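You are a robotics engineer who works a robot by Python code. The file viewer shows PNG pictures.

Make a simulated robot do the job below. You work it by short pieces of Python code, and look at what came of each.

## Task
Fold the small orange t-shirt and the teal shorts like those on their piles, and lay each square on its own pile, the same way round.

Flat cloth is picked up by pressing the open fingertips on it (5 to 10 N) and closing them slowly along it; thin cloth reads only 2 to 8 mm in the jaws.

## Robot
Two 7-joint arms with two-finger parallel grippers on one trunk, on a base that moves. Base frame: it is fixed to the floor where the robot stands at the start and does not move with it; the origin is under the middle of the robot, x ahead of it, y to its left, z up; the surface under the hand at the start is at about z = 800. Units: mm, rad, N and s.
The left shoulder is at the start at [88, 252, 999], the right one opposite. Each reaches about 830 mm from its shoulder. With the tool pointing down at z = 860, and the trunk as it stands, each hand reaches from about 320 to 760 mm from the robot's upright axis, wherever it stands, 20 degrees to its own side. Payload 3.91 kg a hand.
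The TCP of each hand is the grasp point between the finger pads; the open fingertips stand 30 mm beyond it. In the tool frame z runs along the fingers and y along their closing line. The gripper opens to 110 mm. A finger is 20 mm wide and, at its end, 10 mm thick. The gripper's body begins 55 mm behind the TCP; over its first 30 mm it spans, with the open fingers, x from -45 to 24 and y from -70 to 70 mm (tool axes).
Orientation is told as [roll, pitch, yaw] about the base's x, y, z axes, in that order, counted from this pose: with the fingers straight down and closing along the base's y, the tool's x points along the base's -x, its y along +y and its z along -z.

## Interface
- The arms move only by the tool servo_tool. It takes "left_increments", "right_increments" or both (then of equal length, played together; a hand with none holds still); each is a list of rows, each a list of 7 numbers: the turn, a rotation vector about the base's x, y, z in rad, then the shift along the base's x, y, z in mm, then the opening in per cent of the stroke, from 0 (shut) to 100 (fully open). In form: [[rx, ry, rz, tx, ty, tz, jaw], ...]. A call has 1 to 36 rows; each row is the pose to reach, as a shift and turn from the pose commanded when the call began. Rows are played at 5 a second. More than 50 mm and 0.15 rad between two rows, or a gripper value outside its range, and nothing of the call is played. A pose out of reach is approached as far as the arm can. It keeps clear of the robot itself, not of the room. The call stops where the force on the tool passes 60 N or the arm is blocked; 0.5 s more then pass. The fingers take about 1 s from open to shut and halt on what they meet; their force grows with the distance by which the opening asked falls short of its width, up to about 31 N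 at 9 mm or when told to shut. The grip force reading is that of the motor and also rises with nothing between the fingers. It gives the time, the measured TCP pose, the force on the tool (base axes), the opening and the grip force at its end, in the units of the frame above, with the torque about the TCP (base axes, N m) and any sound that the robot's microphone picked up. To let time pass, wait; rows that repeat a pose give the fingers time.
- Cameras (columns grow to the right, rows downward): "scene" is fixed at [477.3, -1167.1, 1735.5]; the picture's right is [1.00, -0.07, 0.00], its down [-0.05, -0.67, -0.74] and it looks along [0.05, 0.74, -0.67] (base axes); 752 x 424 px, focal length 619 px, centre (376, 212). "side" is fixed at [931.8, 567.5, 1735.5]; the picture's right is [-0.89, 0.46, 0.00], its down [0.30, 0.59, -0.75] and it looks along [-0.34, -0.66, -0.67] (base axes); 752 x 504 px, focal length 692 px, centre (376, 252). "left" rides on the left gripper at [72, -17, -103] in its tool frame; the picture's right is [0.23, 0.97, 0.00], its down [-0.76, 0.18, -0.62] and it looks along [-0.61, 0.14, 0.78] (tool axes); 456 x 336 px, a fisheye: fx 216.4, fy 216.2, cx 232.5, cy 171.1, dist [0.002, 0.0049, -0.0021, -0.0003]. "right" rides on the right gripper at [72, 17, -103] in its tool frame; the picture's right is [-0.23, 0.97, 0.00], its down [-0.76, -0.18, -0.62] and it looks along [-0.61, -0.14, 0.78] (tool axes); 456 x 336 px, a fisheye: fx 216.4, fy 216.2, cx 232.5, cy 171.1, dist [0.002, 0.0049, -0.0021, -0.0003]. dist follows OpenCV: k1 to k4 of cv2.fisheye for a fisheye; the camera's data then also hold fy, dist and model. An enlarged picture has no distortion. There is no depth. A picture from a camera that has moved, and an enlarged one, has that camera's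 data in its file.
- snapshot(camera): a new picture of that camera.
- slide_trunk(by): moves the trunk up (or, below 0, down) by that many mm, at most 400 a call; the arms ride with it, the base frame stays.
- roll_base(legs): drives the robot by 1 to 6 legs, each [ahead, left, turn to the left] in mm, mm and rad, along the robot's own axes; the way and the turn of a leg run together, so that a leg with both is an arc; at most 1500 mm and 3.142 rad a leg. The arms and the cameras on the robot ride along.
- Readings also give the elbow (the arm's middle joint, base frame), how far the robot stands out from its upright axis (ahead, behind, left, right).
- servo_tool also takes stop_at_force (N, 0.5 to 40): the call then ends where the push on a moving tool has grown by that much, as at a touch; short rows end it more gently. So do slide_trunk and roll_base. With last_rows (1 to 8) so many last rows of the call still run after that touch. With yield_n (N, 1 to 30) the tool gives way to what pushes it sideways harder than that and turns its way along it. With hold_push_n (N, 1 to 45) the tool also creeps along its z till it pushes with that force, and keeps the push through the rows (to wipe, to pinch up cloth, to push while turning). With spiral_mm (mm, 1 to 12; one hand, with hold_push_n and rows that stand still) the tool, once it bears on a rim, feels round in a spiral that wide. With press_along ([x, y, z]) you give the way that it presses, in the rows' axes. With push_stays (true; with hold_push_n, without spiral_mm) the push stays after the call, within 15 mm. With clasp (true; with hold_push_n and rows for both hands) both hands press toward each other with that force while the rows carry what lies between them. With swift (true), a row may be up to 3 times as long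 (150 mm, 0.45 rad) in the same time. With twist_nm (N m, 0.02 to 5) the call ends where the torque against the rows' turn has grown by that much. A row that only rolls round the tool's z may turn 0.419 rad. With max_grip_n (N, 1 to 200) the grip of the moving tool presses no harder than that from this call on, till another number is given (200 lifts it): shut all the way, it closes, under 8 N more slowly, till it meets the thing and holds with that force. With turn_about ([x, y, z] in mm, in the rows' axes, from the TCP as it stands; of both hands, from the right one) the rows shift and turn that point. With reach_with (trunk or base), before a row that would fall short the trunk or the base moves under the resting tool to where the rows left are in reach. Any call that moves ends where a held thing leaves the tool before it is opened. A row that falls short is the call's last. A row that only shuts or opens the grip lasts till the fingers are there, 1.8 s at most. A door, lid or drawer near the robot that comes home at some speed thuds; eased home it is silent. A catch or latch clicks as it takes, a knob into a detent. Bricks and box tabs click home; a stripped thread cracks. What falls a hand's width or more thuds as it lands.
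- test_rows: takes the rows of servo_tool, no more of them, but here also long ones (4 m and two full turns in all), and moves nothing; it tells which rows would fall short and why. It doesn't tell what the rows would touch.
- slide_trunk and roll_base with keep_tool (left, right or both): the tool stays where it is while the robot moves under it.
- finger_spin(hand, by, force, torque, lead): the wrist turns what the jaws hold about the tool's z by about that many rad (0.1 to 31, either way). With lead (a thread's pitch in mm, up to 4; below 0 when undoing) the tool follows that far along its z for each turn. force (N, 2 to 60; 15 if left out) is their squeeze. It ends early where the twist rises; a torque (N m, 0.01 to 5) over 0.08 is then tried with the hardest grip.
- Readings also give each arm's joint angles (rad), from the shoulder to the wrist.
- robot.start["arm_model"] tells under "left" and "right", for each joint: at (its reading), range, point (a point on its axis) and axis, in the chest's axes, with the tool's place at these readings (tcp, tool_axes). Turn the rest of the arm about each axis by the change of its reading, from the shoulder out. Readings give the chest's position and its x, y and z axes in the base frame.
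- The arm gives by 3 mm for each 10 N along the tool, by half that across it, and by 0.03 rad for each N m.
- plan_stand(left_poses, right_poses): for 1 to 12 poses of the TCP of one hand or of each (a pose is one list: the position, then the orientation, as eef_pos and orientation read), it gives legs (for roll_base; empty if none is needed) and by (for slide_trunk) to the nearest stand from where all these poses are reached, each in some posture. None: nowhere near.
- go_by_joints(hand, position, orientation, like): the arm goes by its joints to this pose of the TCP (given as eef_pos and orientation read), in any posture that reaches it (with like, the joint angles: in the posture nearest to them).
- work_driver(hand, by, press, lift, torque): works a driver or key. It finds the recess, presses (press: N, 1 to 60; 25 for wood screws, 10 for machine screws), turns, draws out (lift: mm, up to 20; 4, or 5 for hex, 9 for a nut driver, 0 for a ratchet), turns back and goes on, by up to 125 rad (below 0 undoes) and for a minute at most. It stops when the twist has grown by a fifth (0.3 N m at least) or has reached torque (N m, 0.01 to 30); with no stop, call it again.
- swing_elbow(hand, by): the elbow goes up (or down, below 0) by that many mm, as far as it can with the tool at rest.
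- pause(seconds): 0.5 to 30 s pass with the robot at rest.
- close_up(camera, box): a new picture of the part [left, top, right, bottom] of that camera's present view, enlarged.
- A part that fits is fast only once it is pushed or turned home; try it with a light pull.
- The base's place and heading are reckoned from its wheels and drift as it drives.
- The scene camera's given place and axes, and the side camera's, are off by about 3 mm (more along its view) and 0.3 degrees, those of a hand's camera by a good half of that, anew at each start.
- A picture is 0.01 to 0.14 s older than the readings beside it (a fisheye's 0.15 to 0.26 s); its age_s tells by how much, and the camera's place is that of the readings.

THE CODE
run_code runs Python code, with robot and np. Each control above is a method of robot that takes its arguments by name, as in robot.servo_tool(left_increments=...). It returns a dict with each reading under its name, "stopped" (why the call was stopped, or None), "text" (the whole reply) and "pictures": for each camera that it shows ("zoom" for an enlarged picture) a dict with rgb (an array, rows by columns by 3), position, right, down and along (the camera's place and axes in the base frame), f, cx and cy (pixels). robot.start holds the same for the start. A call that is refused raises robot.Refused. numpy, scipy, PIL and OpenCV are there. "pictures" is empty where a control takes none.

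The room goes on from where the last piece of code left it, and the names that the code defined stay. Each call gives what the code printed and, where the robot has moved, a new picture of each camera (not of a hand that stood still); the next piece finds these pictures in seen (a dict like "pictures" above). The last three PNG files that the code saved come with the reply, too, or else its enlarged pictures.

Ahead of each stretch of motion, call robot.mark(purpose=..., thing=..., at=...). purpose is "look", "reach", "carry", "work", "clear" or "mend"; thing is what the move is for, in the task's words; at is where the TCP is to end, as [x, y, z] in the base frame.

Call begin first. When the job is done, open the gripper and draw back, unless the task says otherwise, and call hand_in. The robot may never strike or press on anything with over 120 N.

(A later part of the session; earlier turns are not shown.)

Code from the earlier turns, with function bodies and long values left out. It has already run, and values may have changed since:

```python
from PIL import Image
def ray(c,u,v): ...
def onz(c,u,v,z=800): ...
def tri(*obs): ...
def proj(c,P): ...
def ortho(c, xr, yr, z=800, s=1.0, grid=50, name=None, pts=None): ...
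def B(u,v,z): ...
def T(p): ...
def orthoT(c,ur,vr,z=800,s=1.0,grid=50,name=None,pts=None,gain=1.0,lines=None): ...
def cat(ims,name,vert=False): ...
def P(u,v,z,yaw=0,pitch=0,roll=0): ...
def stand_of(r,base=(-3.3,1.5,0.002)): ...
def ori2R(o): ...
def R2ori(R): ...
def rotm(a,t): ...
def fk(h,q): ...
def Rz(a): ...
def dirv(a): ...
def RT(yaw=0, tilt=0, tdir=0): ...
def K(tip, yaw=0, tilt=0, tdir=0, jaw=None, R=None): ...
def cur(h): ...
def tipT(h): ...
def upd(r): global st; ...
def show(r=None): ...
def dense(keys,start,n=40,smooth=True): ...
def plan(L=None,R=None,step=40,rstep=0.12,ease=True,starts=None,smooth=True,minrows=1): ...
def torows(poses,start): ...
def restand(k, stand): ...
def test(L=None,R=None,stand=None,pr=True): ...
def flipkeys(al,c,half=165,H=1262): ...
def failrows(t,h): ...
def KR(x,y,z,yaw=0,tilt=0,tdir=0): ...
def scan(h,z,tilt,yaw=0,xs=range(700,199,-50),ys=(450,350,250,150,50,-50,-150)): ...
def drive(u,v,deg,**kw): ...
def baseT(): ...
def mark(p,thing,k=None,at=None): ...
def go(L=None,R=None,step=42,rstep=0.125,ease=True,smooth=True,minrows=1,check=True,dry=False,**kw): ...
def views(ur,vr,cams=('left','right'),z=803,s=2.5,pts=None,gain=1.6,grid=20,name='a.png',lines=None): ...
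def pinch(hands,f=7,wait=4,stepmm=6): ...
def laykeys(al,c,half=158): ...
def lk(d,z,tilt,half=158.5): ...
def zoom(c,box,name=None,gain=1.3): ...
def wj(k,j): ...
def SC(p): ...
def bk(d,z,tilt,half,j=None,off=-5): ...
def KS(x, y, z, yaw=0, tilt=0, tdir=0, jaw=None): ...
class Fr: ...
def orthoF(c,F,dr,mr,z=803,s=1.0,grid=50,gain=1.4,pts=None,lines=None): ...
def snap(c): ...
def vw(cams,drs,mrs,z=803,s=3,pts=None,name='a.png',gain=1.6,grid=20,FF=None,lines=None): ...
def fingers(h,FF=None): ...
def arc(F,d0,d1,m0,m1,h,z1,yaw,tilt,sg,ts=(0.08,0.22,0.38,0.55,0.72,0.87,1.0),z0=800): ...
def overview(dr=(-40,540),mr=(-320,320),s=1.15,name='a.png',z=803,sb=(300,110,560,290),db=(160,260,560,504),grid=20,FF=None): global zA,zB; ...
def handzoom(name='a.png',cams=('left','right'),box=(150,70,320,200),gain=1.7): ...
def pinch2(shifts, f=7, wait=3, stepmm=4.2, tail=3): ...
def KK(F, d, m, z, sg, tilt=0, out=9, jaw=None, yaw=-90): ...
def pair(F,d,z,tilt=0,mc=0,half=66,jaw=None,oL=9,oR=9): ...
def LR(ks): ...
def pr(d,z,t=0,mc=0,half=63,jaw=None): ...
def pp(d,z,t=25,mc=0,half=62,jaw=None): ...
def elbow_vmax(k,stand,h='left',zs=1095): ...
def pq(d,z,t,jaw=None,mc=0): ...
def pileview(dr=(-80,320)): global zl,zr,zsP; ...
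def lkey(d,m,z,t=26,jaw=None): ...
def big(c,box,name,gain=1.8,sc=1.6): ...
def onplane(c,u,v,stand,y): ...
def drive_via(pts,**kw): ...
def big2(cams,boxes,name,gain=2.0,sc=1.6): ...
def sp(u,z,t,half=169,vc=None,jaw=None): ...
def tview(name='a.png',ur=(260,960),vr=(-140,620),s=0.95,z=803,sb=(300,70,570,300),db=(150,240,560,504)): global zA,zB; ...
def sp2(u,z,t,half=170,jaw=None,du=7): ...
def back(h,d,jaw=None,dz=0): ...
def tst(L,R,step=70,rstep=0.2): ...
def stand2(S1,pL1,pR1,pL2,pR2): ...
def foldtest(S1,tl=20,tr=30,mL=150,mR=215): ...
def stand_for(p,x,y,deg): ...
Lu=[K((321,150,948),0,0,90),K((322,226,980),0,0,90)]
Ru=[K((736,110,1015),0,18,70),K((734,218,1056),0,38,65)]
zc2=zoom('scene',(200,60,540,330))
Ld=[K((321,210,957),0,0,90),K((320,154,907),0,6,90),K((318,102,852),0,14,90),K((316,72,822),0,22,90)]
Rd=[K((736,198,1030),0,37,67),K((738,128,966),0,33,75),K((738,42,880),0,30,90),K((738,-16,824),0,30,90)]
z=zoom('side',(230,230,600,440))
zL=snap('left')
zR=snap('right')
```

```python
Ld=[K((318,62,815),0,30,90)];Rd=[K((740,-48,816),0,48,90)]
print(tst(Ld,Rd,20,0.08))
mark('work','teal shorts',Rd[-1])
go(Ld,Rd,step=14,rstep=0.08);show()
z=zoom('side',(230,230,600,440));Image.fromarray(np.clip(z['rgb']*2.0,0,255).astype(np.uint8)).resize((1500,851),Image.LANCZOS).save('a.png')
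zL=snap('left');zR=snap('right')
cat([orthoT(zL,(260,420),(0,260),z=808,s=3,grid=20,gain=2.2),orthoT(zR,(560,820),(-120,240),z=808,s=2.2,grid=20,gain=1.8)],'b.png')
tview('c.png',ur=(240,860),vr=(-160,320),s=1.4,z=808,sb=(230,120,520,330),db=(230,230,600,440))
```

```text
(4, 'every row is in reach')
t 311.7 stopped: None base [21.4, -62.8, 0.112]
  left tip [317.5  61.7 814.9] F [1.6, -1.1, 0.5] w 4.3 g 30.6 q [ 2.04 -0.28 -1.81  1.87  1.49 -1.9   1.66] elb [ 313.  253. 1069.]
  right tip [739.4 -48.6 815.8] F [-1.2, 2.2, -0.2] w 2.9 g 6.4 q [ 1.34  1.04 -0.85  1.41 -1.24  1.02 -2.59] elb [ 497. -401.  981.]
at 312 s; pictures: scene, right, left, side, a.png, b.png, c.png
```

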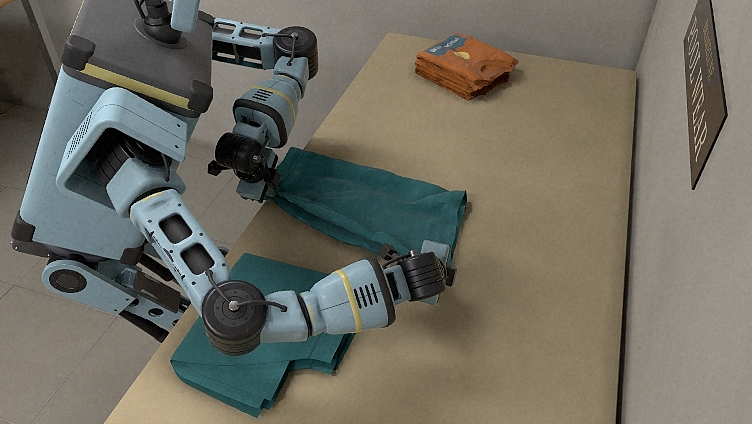

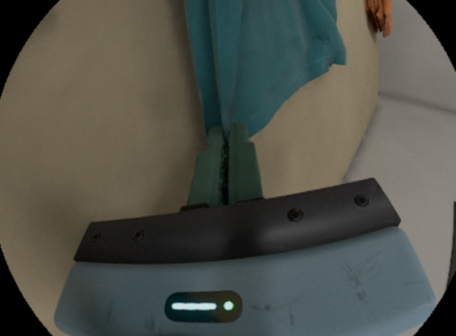

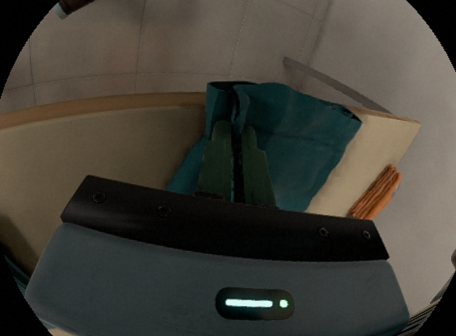

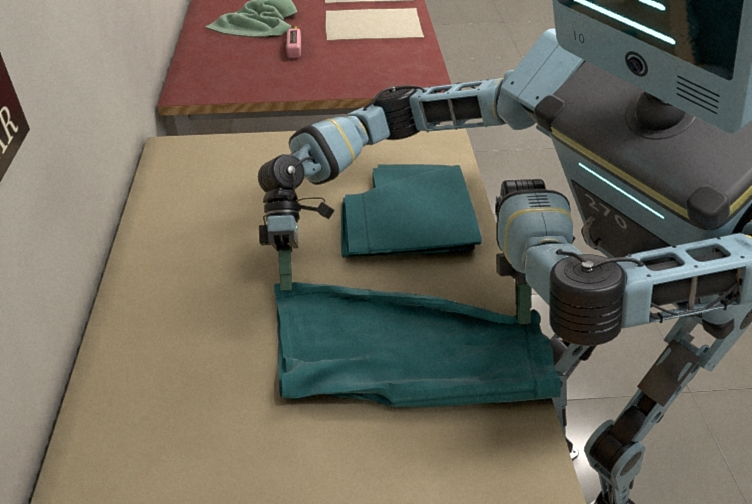

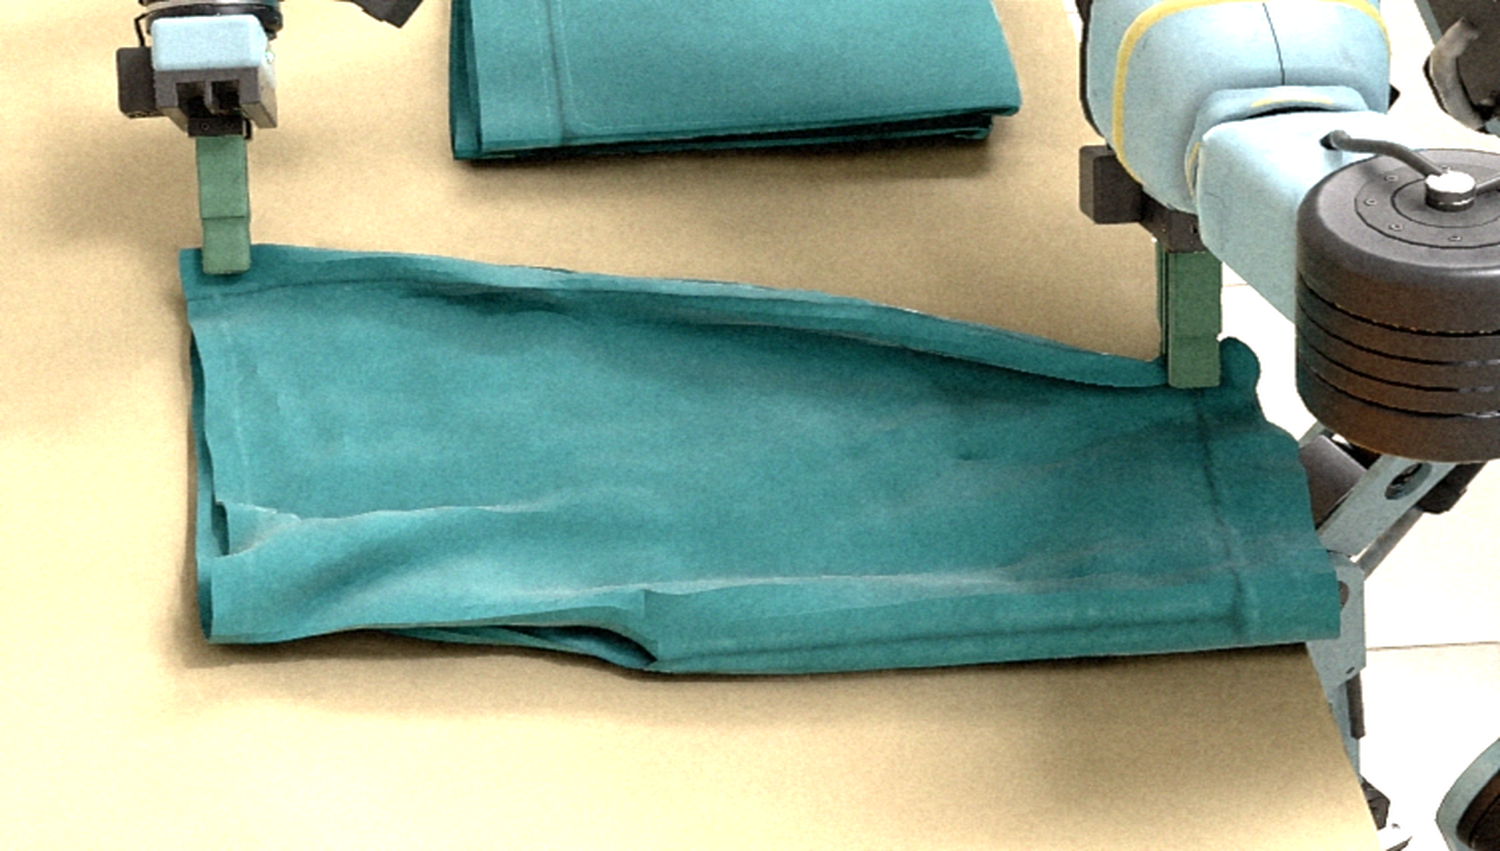

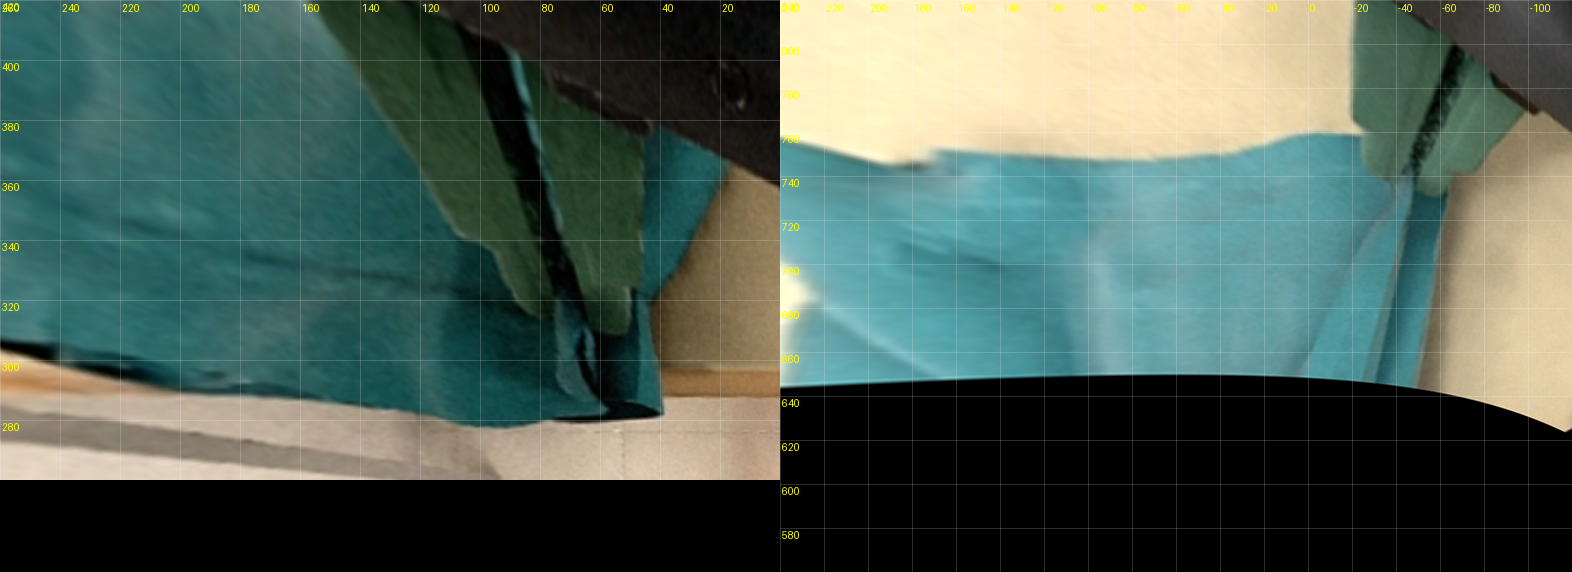

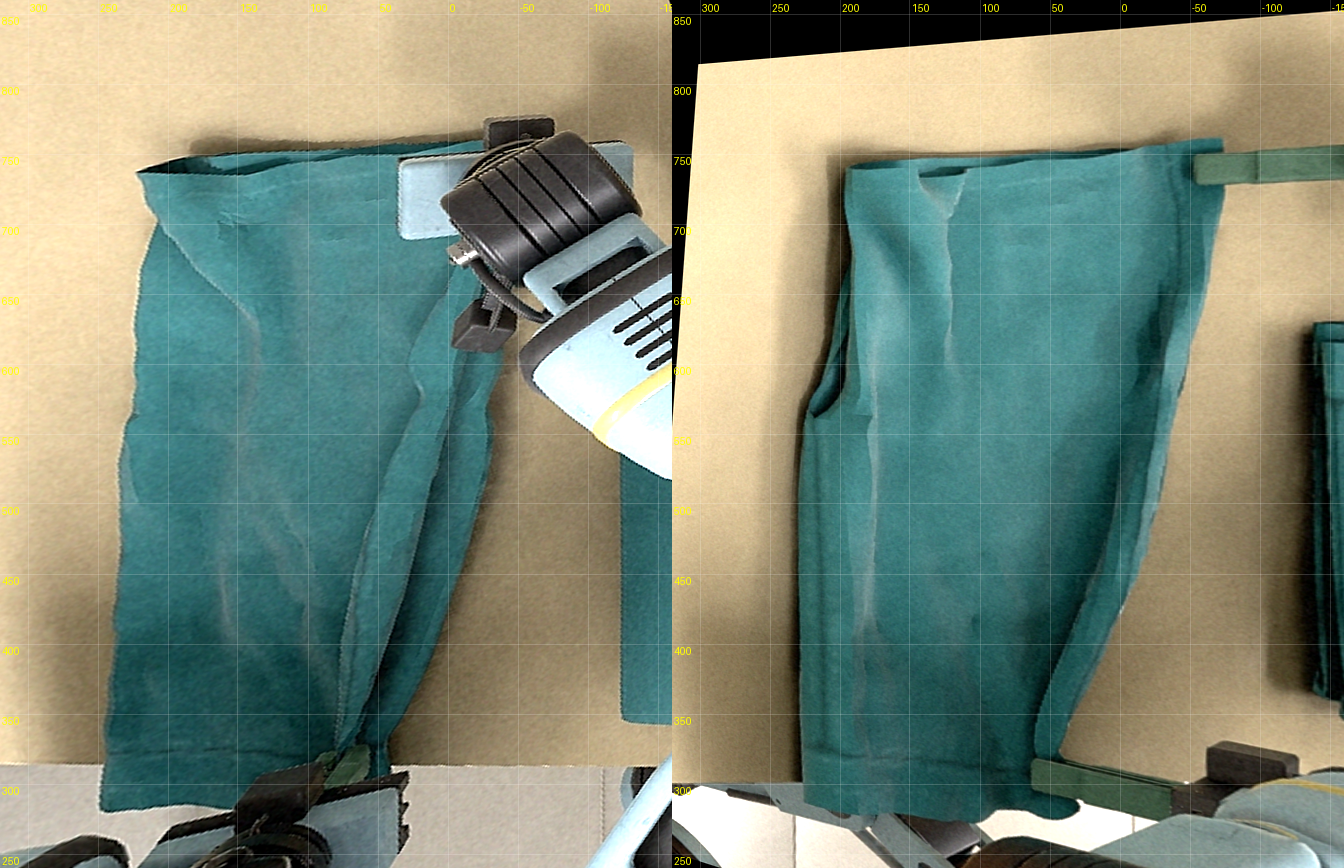

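```python
Ls=[K((318,52,818),0,29,90,16),K((319,38,830),0,22,90,16),K((322,50,890),0,5,90,16)]
Rs=[K((740,-62,820),0,46,90,16),K((738,-82,830),0,40,90,16),K((690,-60,895),0,15,90,0)]
print(tst(Ls,Rs,30,0.1))
mark('clear','teal shorts',Rs[-1])
go([K((318,62,818),0,30,90,16)],[K((740,-48,820),0,48,90,16)],minrows=3,ease=False)
go(Ls,Rs,step=30);show()
z=zoom('side',(230,230,600,440));Image.fromarray(np.clip(z['rgb']*2.0,0,255).astype(np.uint8)).resize((1500,851),Image.LANCZOS).save('a.png')
zL=snap('left');zR=snap('right')
cat([orthoT(zL,(260,420),(0,260),z=808,s=3,grid=20,gain=2.2),orthoT(zR,(480,820),(-120,240),z=808,s=2.2,grid=20,gain=1.8)],'b.png')
tview('c.png',ur=(240,860),vr=(-160,320),s=1.4,z=808,sb=(230,120,520,330),db=(230,230,600,440))
```

```text
(7, 'every row is in reach')
t 315.0 stopped: None base [21.3, -62.9, 0.112]
  left tip [322.3  50.3 889.7] F [0.4, -0.4, -0.3] w 15.8 g 0.2 q [ 2.13 -0.01 -1.54  2.07  1.6  -1.67  1.56] elb [ 289.  339. 1104.]
  right tip [690.1 -60.6 895.2] F [-0.2, 0.0, -0.1] w 0.0 g 23.4 q [ 1.73  1.   -1.02  1.67 -1.62  1.58 -2.02] elb [ 530. -373. 1037.]
at 315 s; pictures: scene, right, left, side, a.png, b.png, c.png
```

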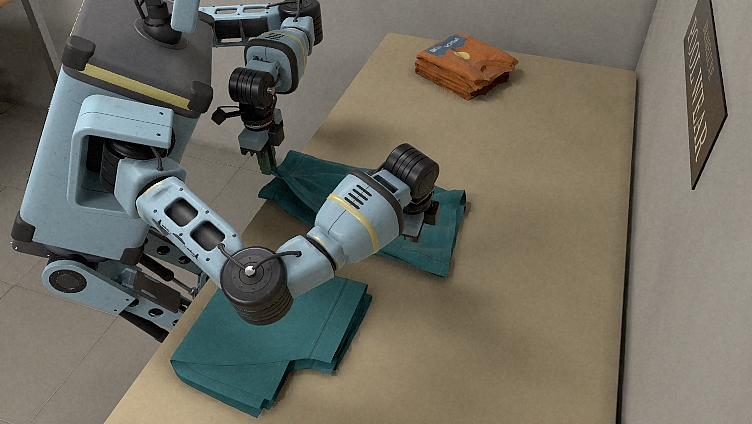

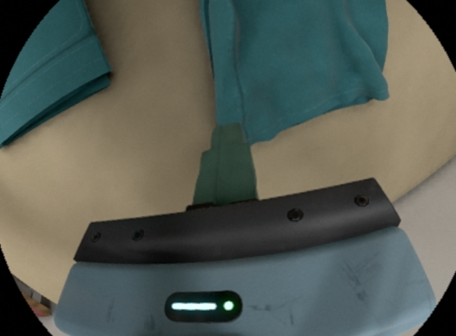

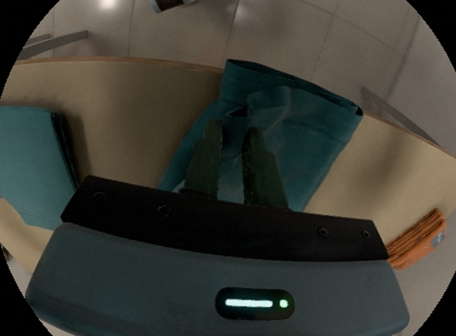

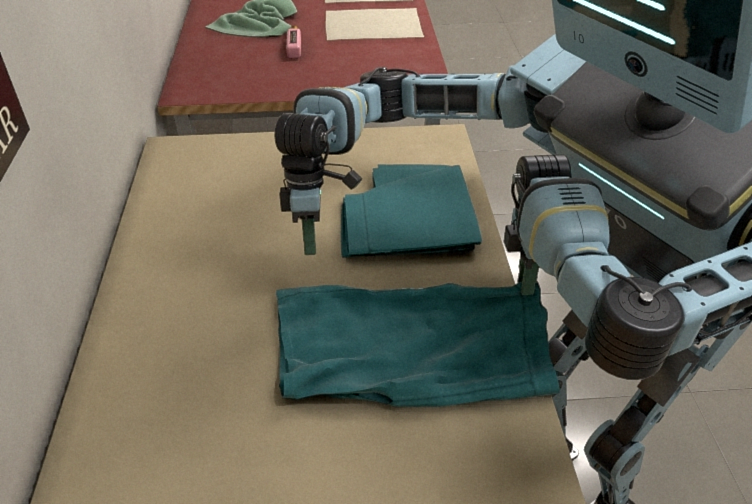

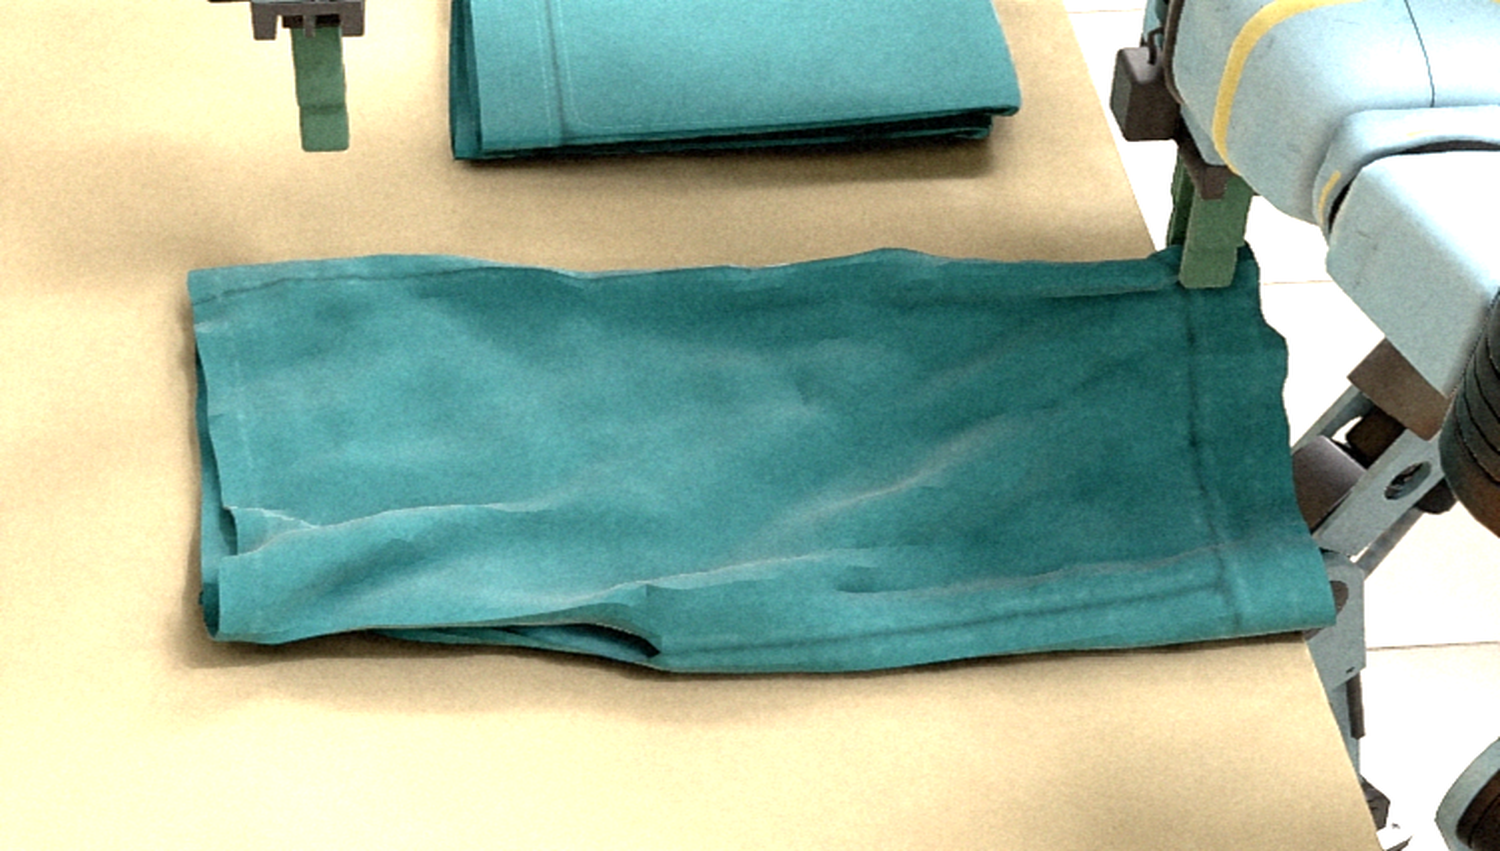

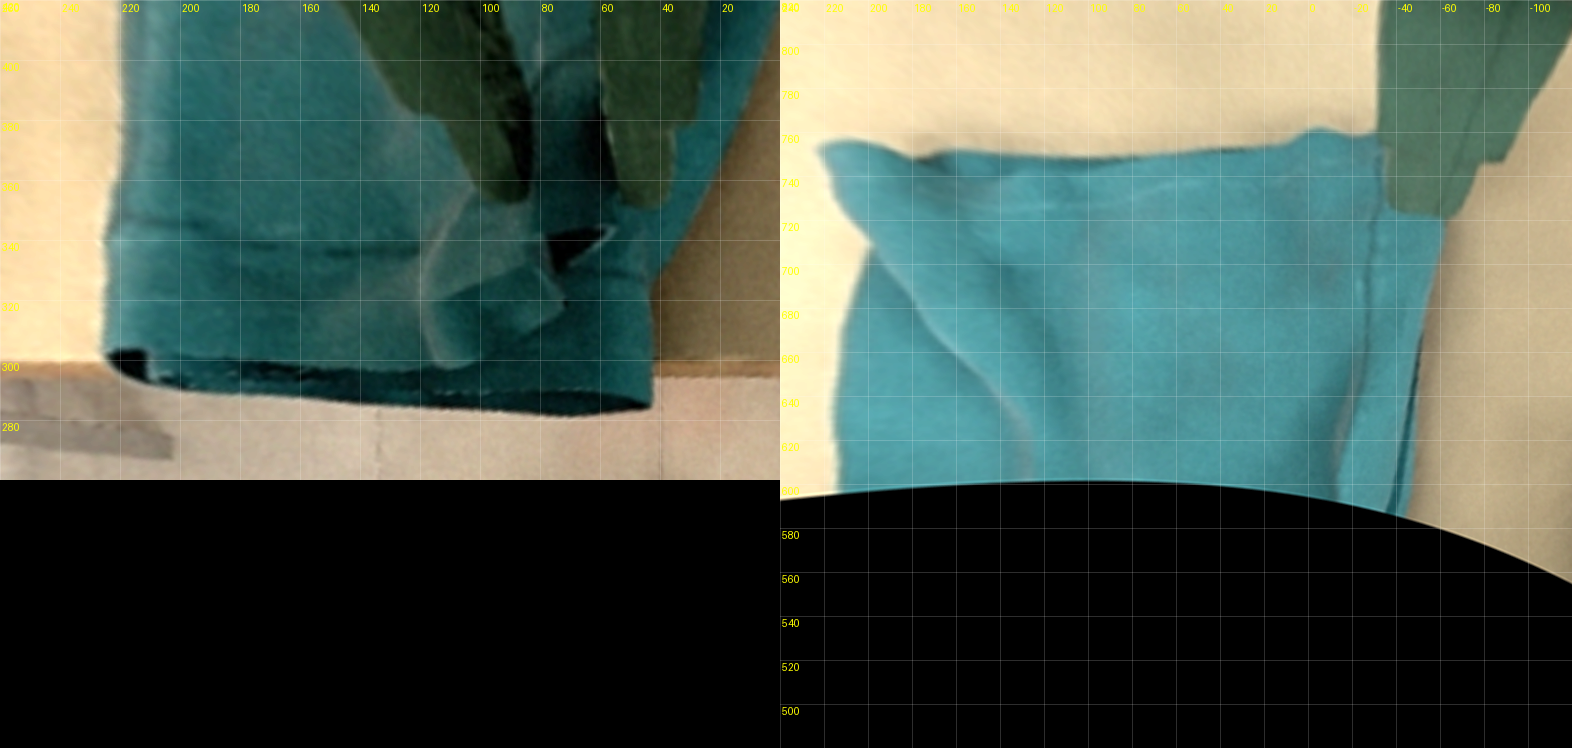

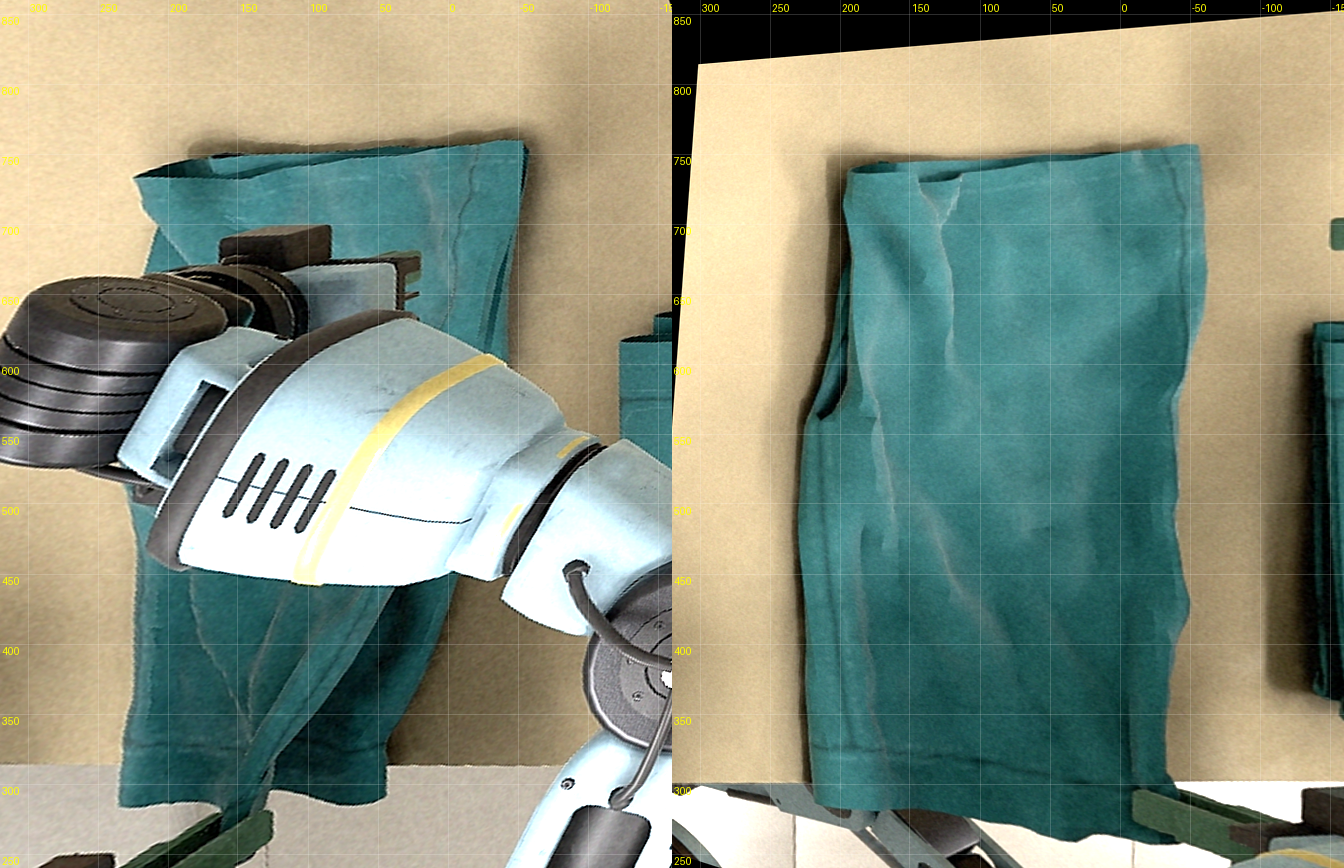

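```python
Ls=[K((321,100,893),0,8,90,0),K((319,92,848),0,18,90,0),K((318,66,818),0,28,90,0)]
mark('mend','teal shorts',Ls[-1])
go([K((322,54,888),0,5,90,0)],None,minrows=3,ease=False)
go(Ls,None,step=26);show()
z=zoom('side',(230,230,600,440));Image.fromarray(np.clip(z['rgb']*2.0,0,255).astype(np.uint8)).resize((1500,851),Image.LANCZOS).save('a.png')
zL=snap('left')
cat([orthoT(zL,(260,420),(0,260),z=808,s=3,grid=20,gain=2.2),Image.fromarray(np.clip(zL['rgb']*2.0,0,255).astype(np.uint8)).resize((912,672),Image.LANCZOS)],'b.png')
```

```text
t 317.9 stopped: None base [21.3, -62.8, 0.112]
  left tip [317.9  66.4 818.3] F [-0.3, -0.2, 0.8] w 2.9 g 31.1 q [ 2.1  -0.25 -1.82  1.9   1.53 -1.82  1.65] elb [ 312.  263. 1087.]
  right tip [689.9 -60.7 894.9] F [0.2, 0.1, 0.2] w 0.0 g 24.5 q [ 1.73  1.01 -1.02  1.67 -1.62  1.58 -2.02] elb [ 530. -373. 1036.]
at 318 s; pictures: scene, left, side, a.png, b.png
```

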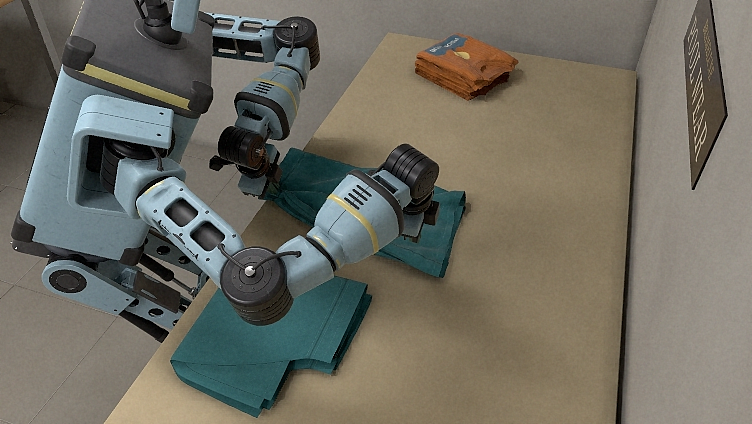

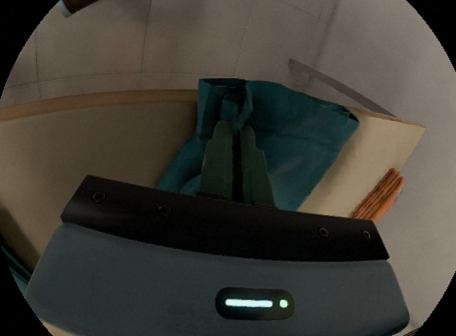

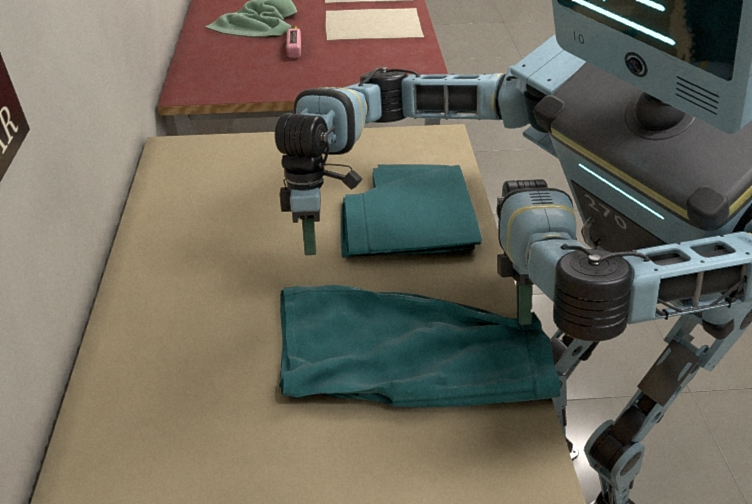

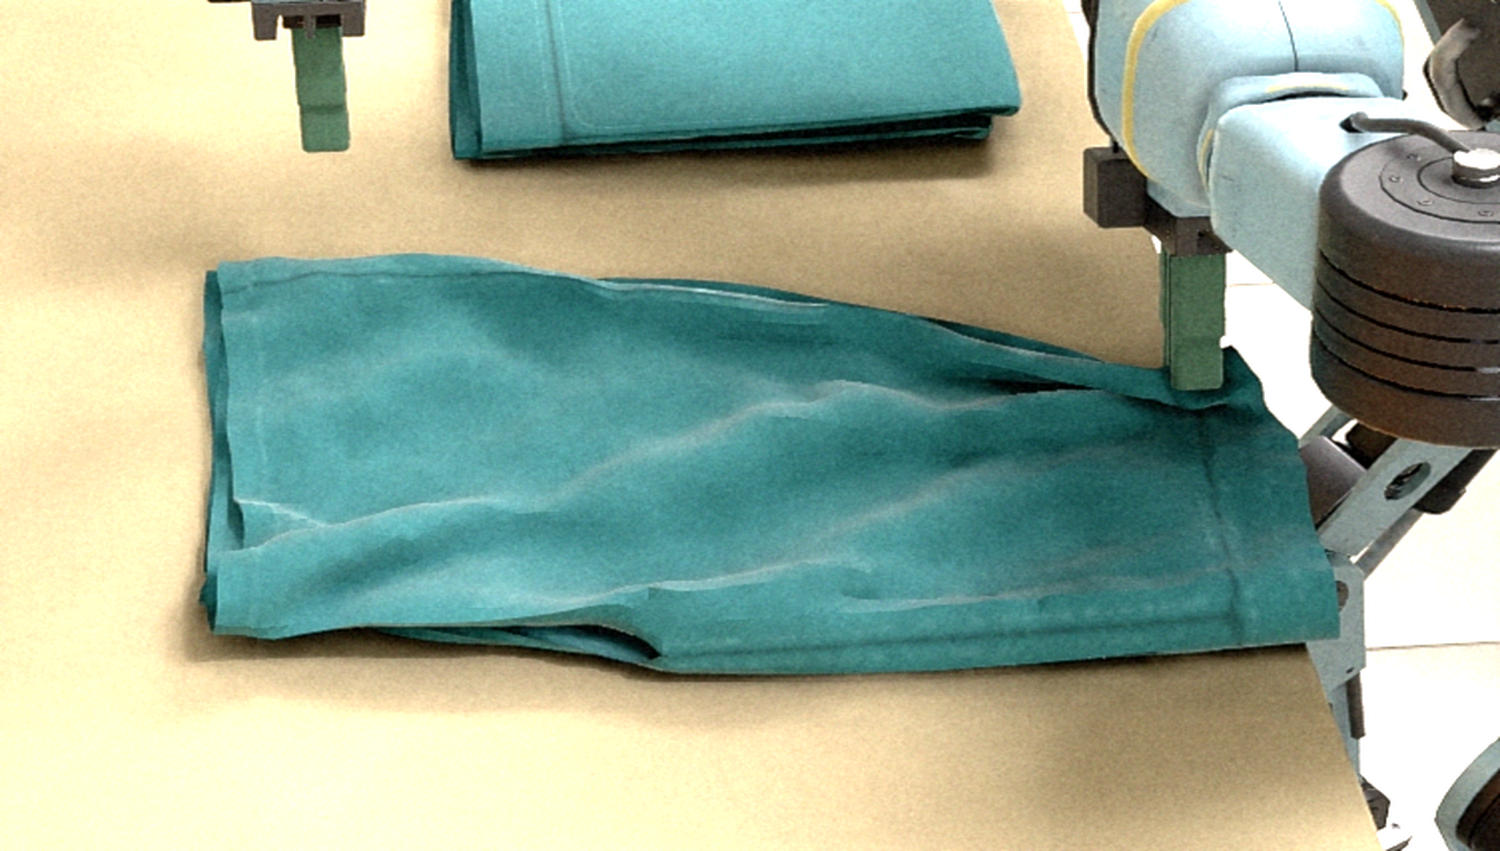

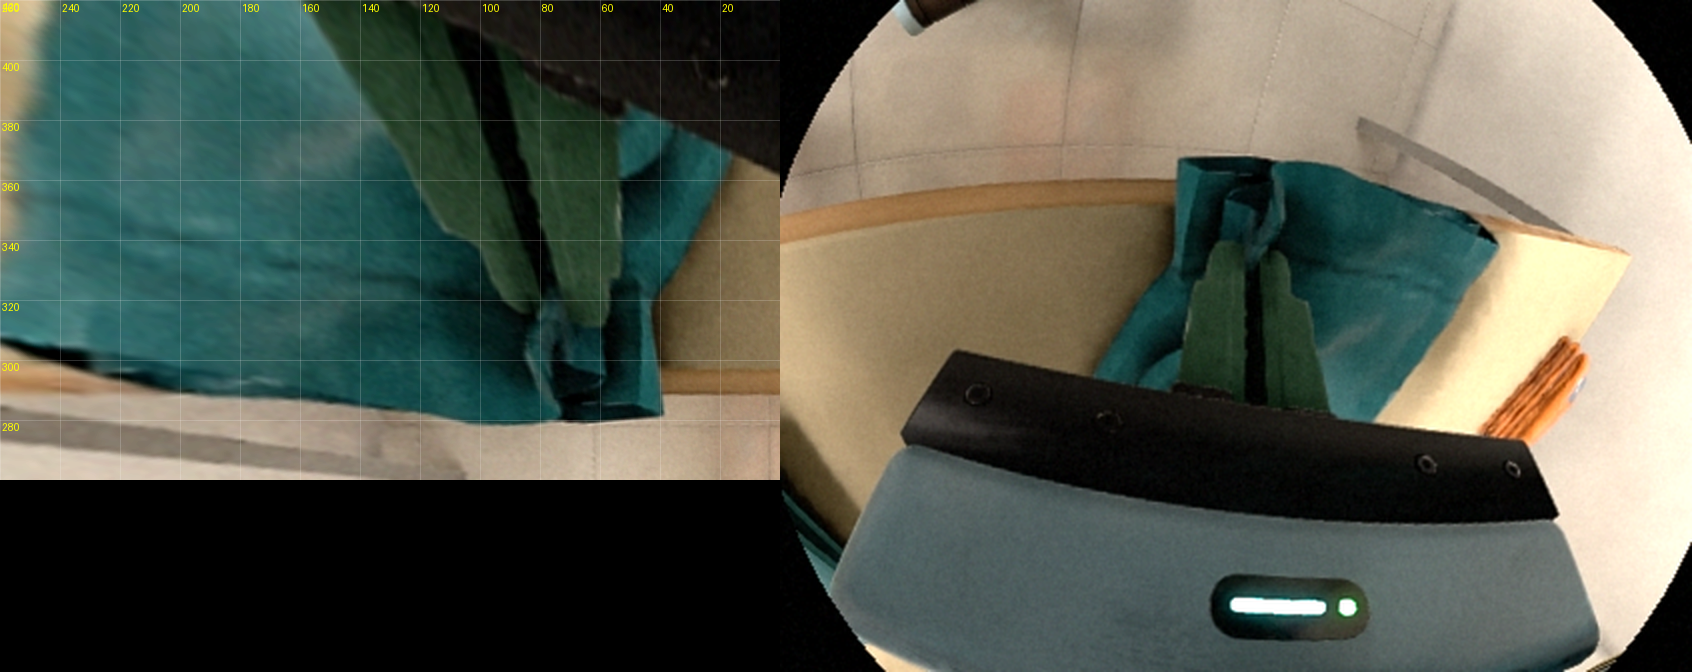

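```python
mark('clear','teal shorts',K((322,60,875),0))
go([K((318,56,820),0,24,90,14),K((318,52,823),0,18,90,48)],None,minrows=5,ease=False)
go([K((319,48,845),0,12,90,48),K((322,62,875),0,4,90,48)],None,step=22);show()
z=zoom('side',(230,230,600,440));Image.fromarray(np.clip(z['rgb']*2.0,0,255).astype(np.uint8)).resize((1500,851),Image.LANCZOS).save('a.png')
zL=snap('left')
cat([orthoT(zL,(260,420),(0,260),z=808,s=3,grid=20,gain=2.2),Image.fromarray(np.clip(zL['rgb']*2.0,0,255).astype(np.uint8)).resize((912,672),Image.LANCZOS)],'b.png')
zc2=zoom('scene',(235,120,485,290));Image.fromarray(np.clip(zc2['rgb']*1.9,0,255).astype(np.uint8)).resize((1400,952),Image.LANCZOS).save('c.png')
```

```text
t 320.7 stopped: None base [21.3, -62.8, 0.112]
  left tip [321.9  62.2 875.2] F [0.3, -0.2, 0.2] w 48.2 g 0.2 q [ 2.12  0.04 -1.58  2.09  1.58 -1.63  1.54] elb [ 282.  353. 1098.]
  right tip [690.  -61.  894.8] F [0.1, -0.2, -0.2] w 0.0 g 24.0 q [ 1.73  1.01 -1.02  1.67 -1.62  1.58 -2.02] elb [ 530. -373. 1036.]
at 321 s; pictures: scene, left, side, a.png, b.png, c.png
```

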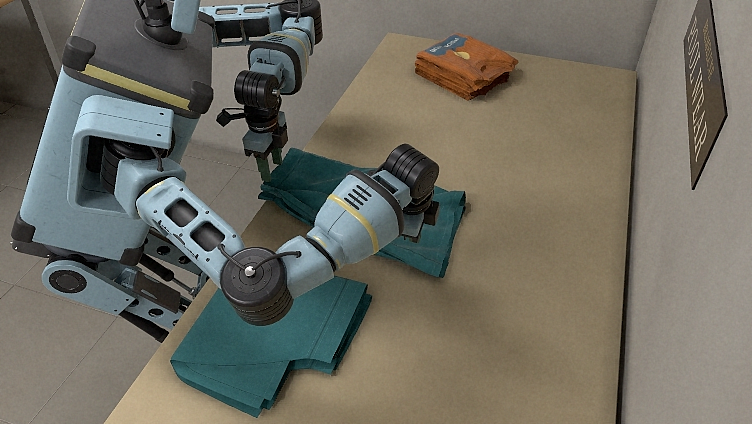

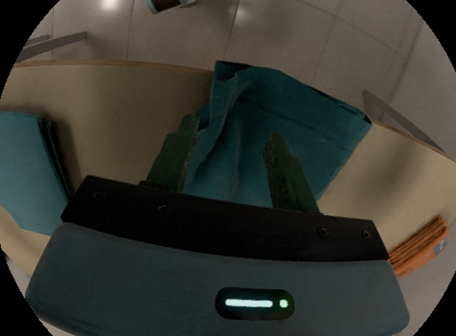

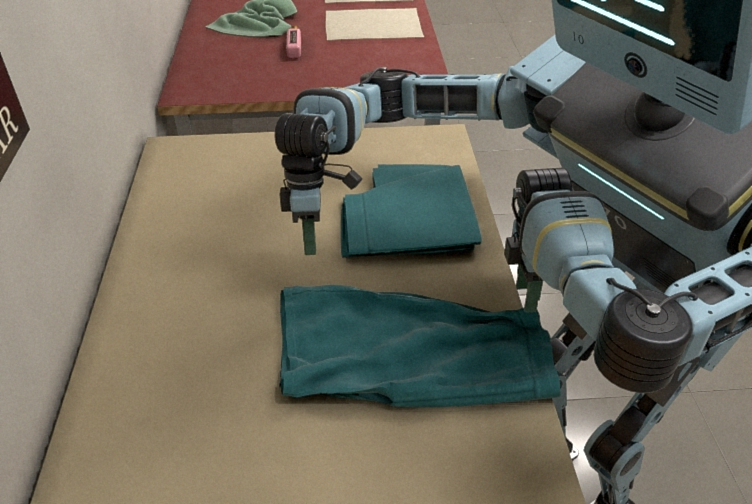

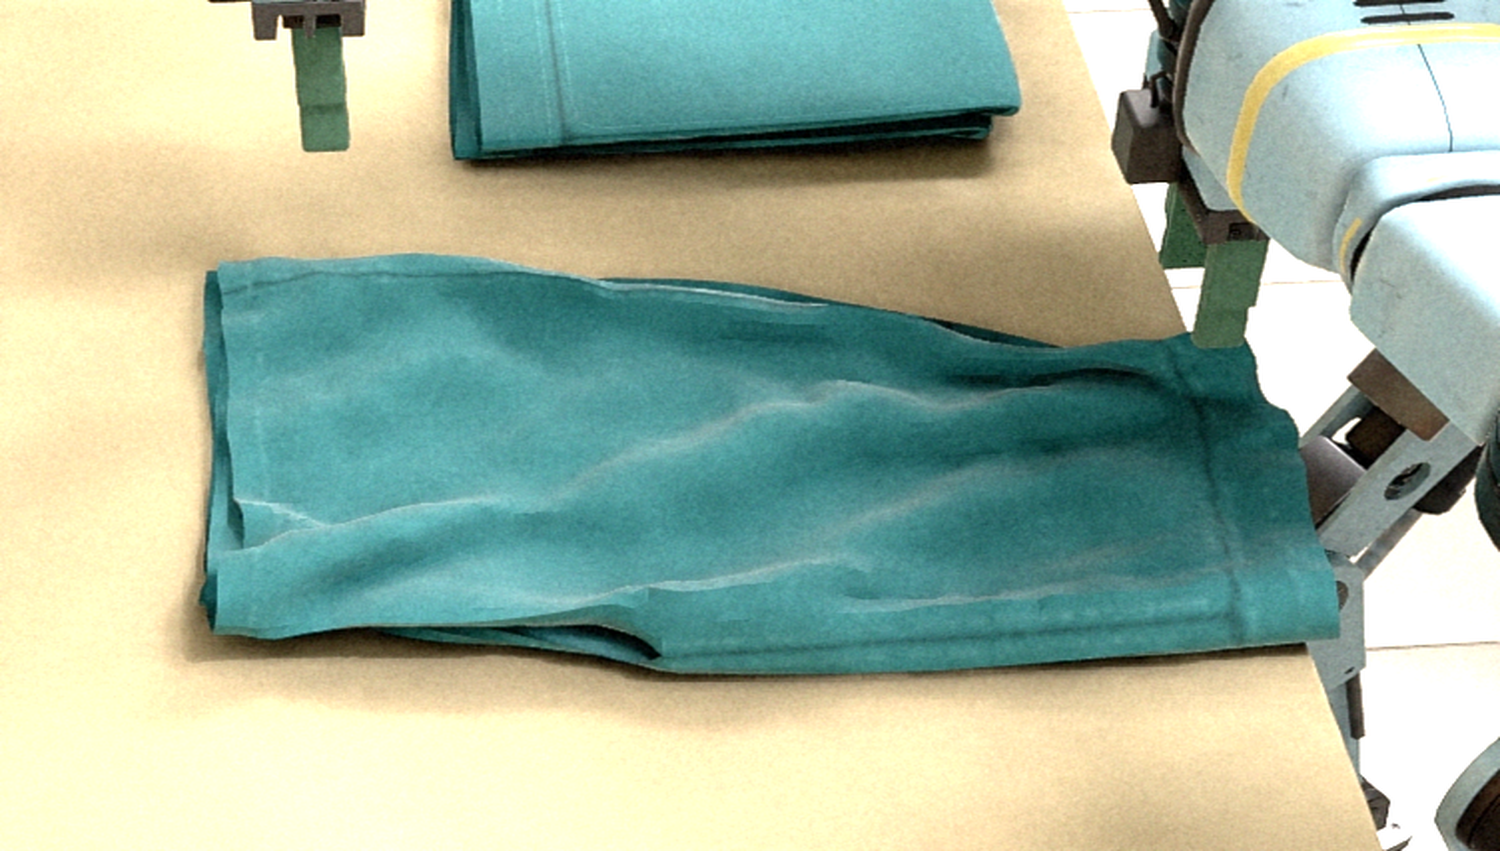

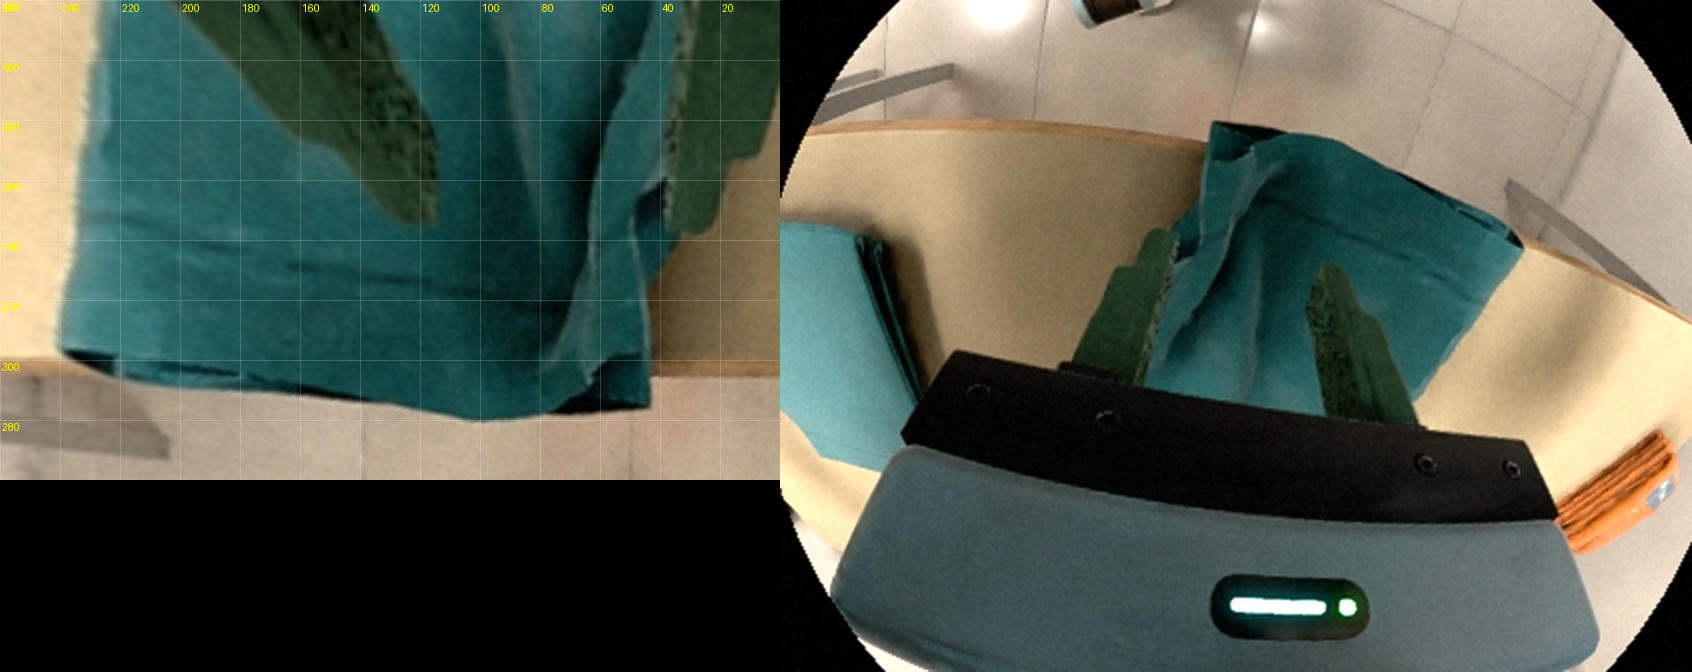

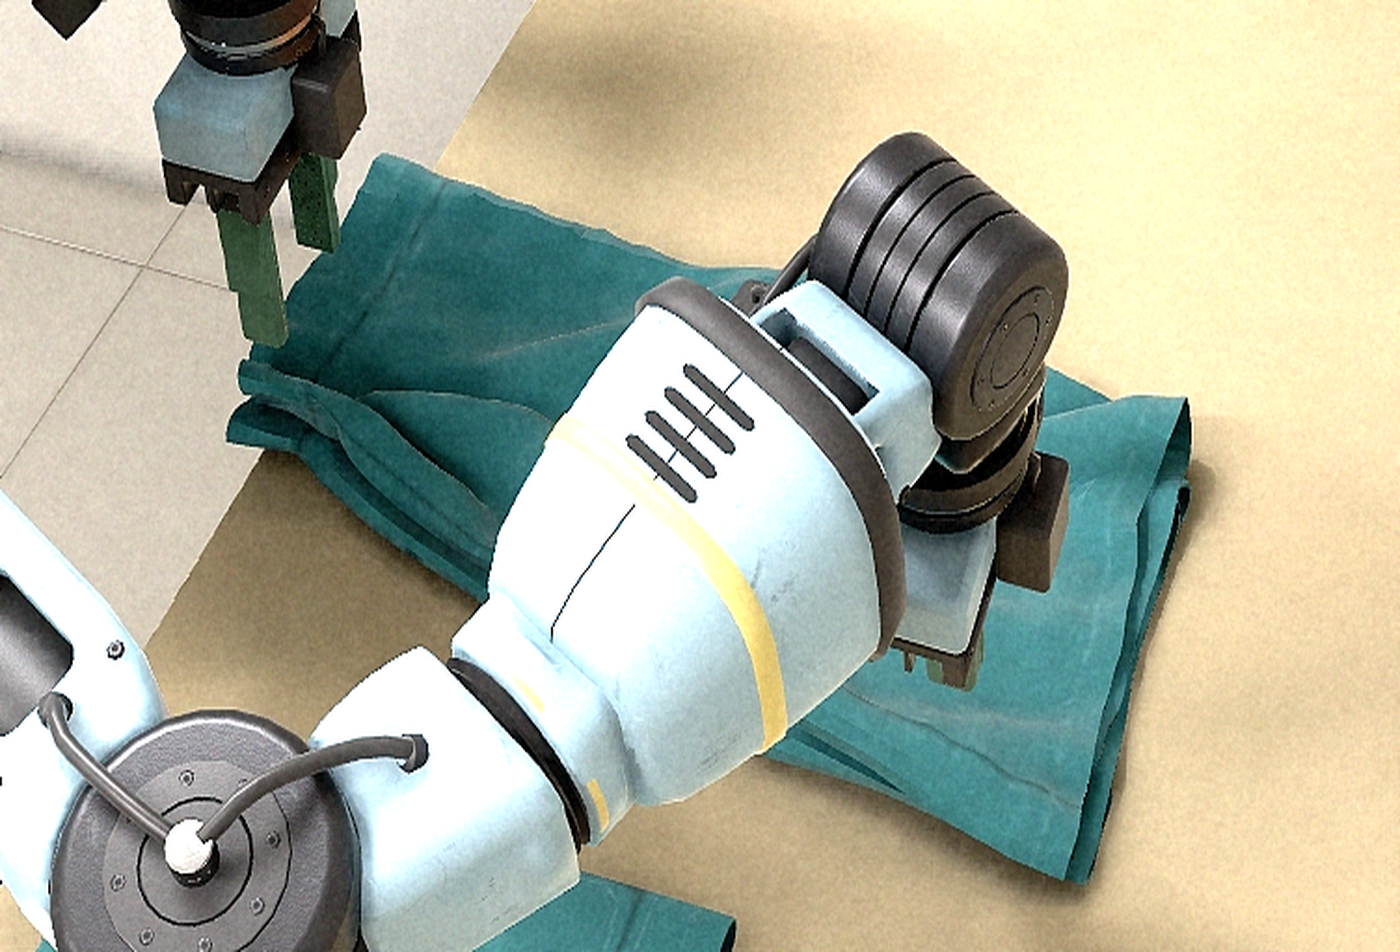

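```python
mark('work','teal shorts',K((316,22,809),0))
go([K((318,100,850),0,6,-90,0),K((317,112,815),0,8,-90,0)],None,step=22)
go([K((317,100,808.5),0,8,-90,0),K((316,60,808),0,8,-90,0),K((316,25,808),0,8,-90,0),K((312,20,835),0,6,-90,0),K((300,60,880),0,0,0,0)],None,step=18);show()
z=zoom('side',(230,230,600,440));Image.fromarray(np.clip(z['rgb']*2.0,0,255).astype(np.uint8)).resize((1500,851),Image.LANCZOS).save('a.png')
zL=snap('left')
cat([orthoT(zL,(260,420),(0,260),z=804,s=3,grid=20,gain=2.2),Image.fromarray(np.clip(zL['rgb']*2.0,0,255).astype(np.uint8)).resize((912,672),Image.LANCZOS)],'b.png')
zc2=zoom('scene',(235,120,385,230));Image.fromarray(np.clip(zc2['rgb']*1.9,0,255).astype(np.uint8)).resize((1200,880),Image.LANCZOS).save('c.png')
```

```text
t 325.2 stopped: None base [21.3, -62.9, 0.112]
  left tip [300.   59.8 880.1] F [-0.1, 0.2, 0.1] w 0.0 g 21.4 q [ 2.07  0.09 -1.53  2.18  1.58 -1.62  1.59] elb [ 275.  368. 1085.]
  right tip [689.9 -60.9 894.8] F [0.0, -0.1, 0.1] w 0.0 g 24.0 q [ 1.73  1.01 -1.02  1.67 -1.62  1.58 -2.02] elb [ 530. -372. 1036.]
at 325 s; pictures: scene, left, side, a.png, b.png, c.png
```

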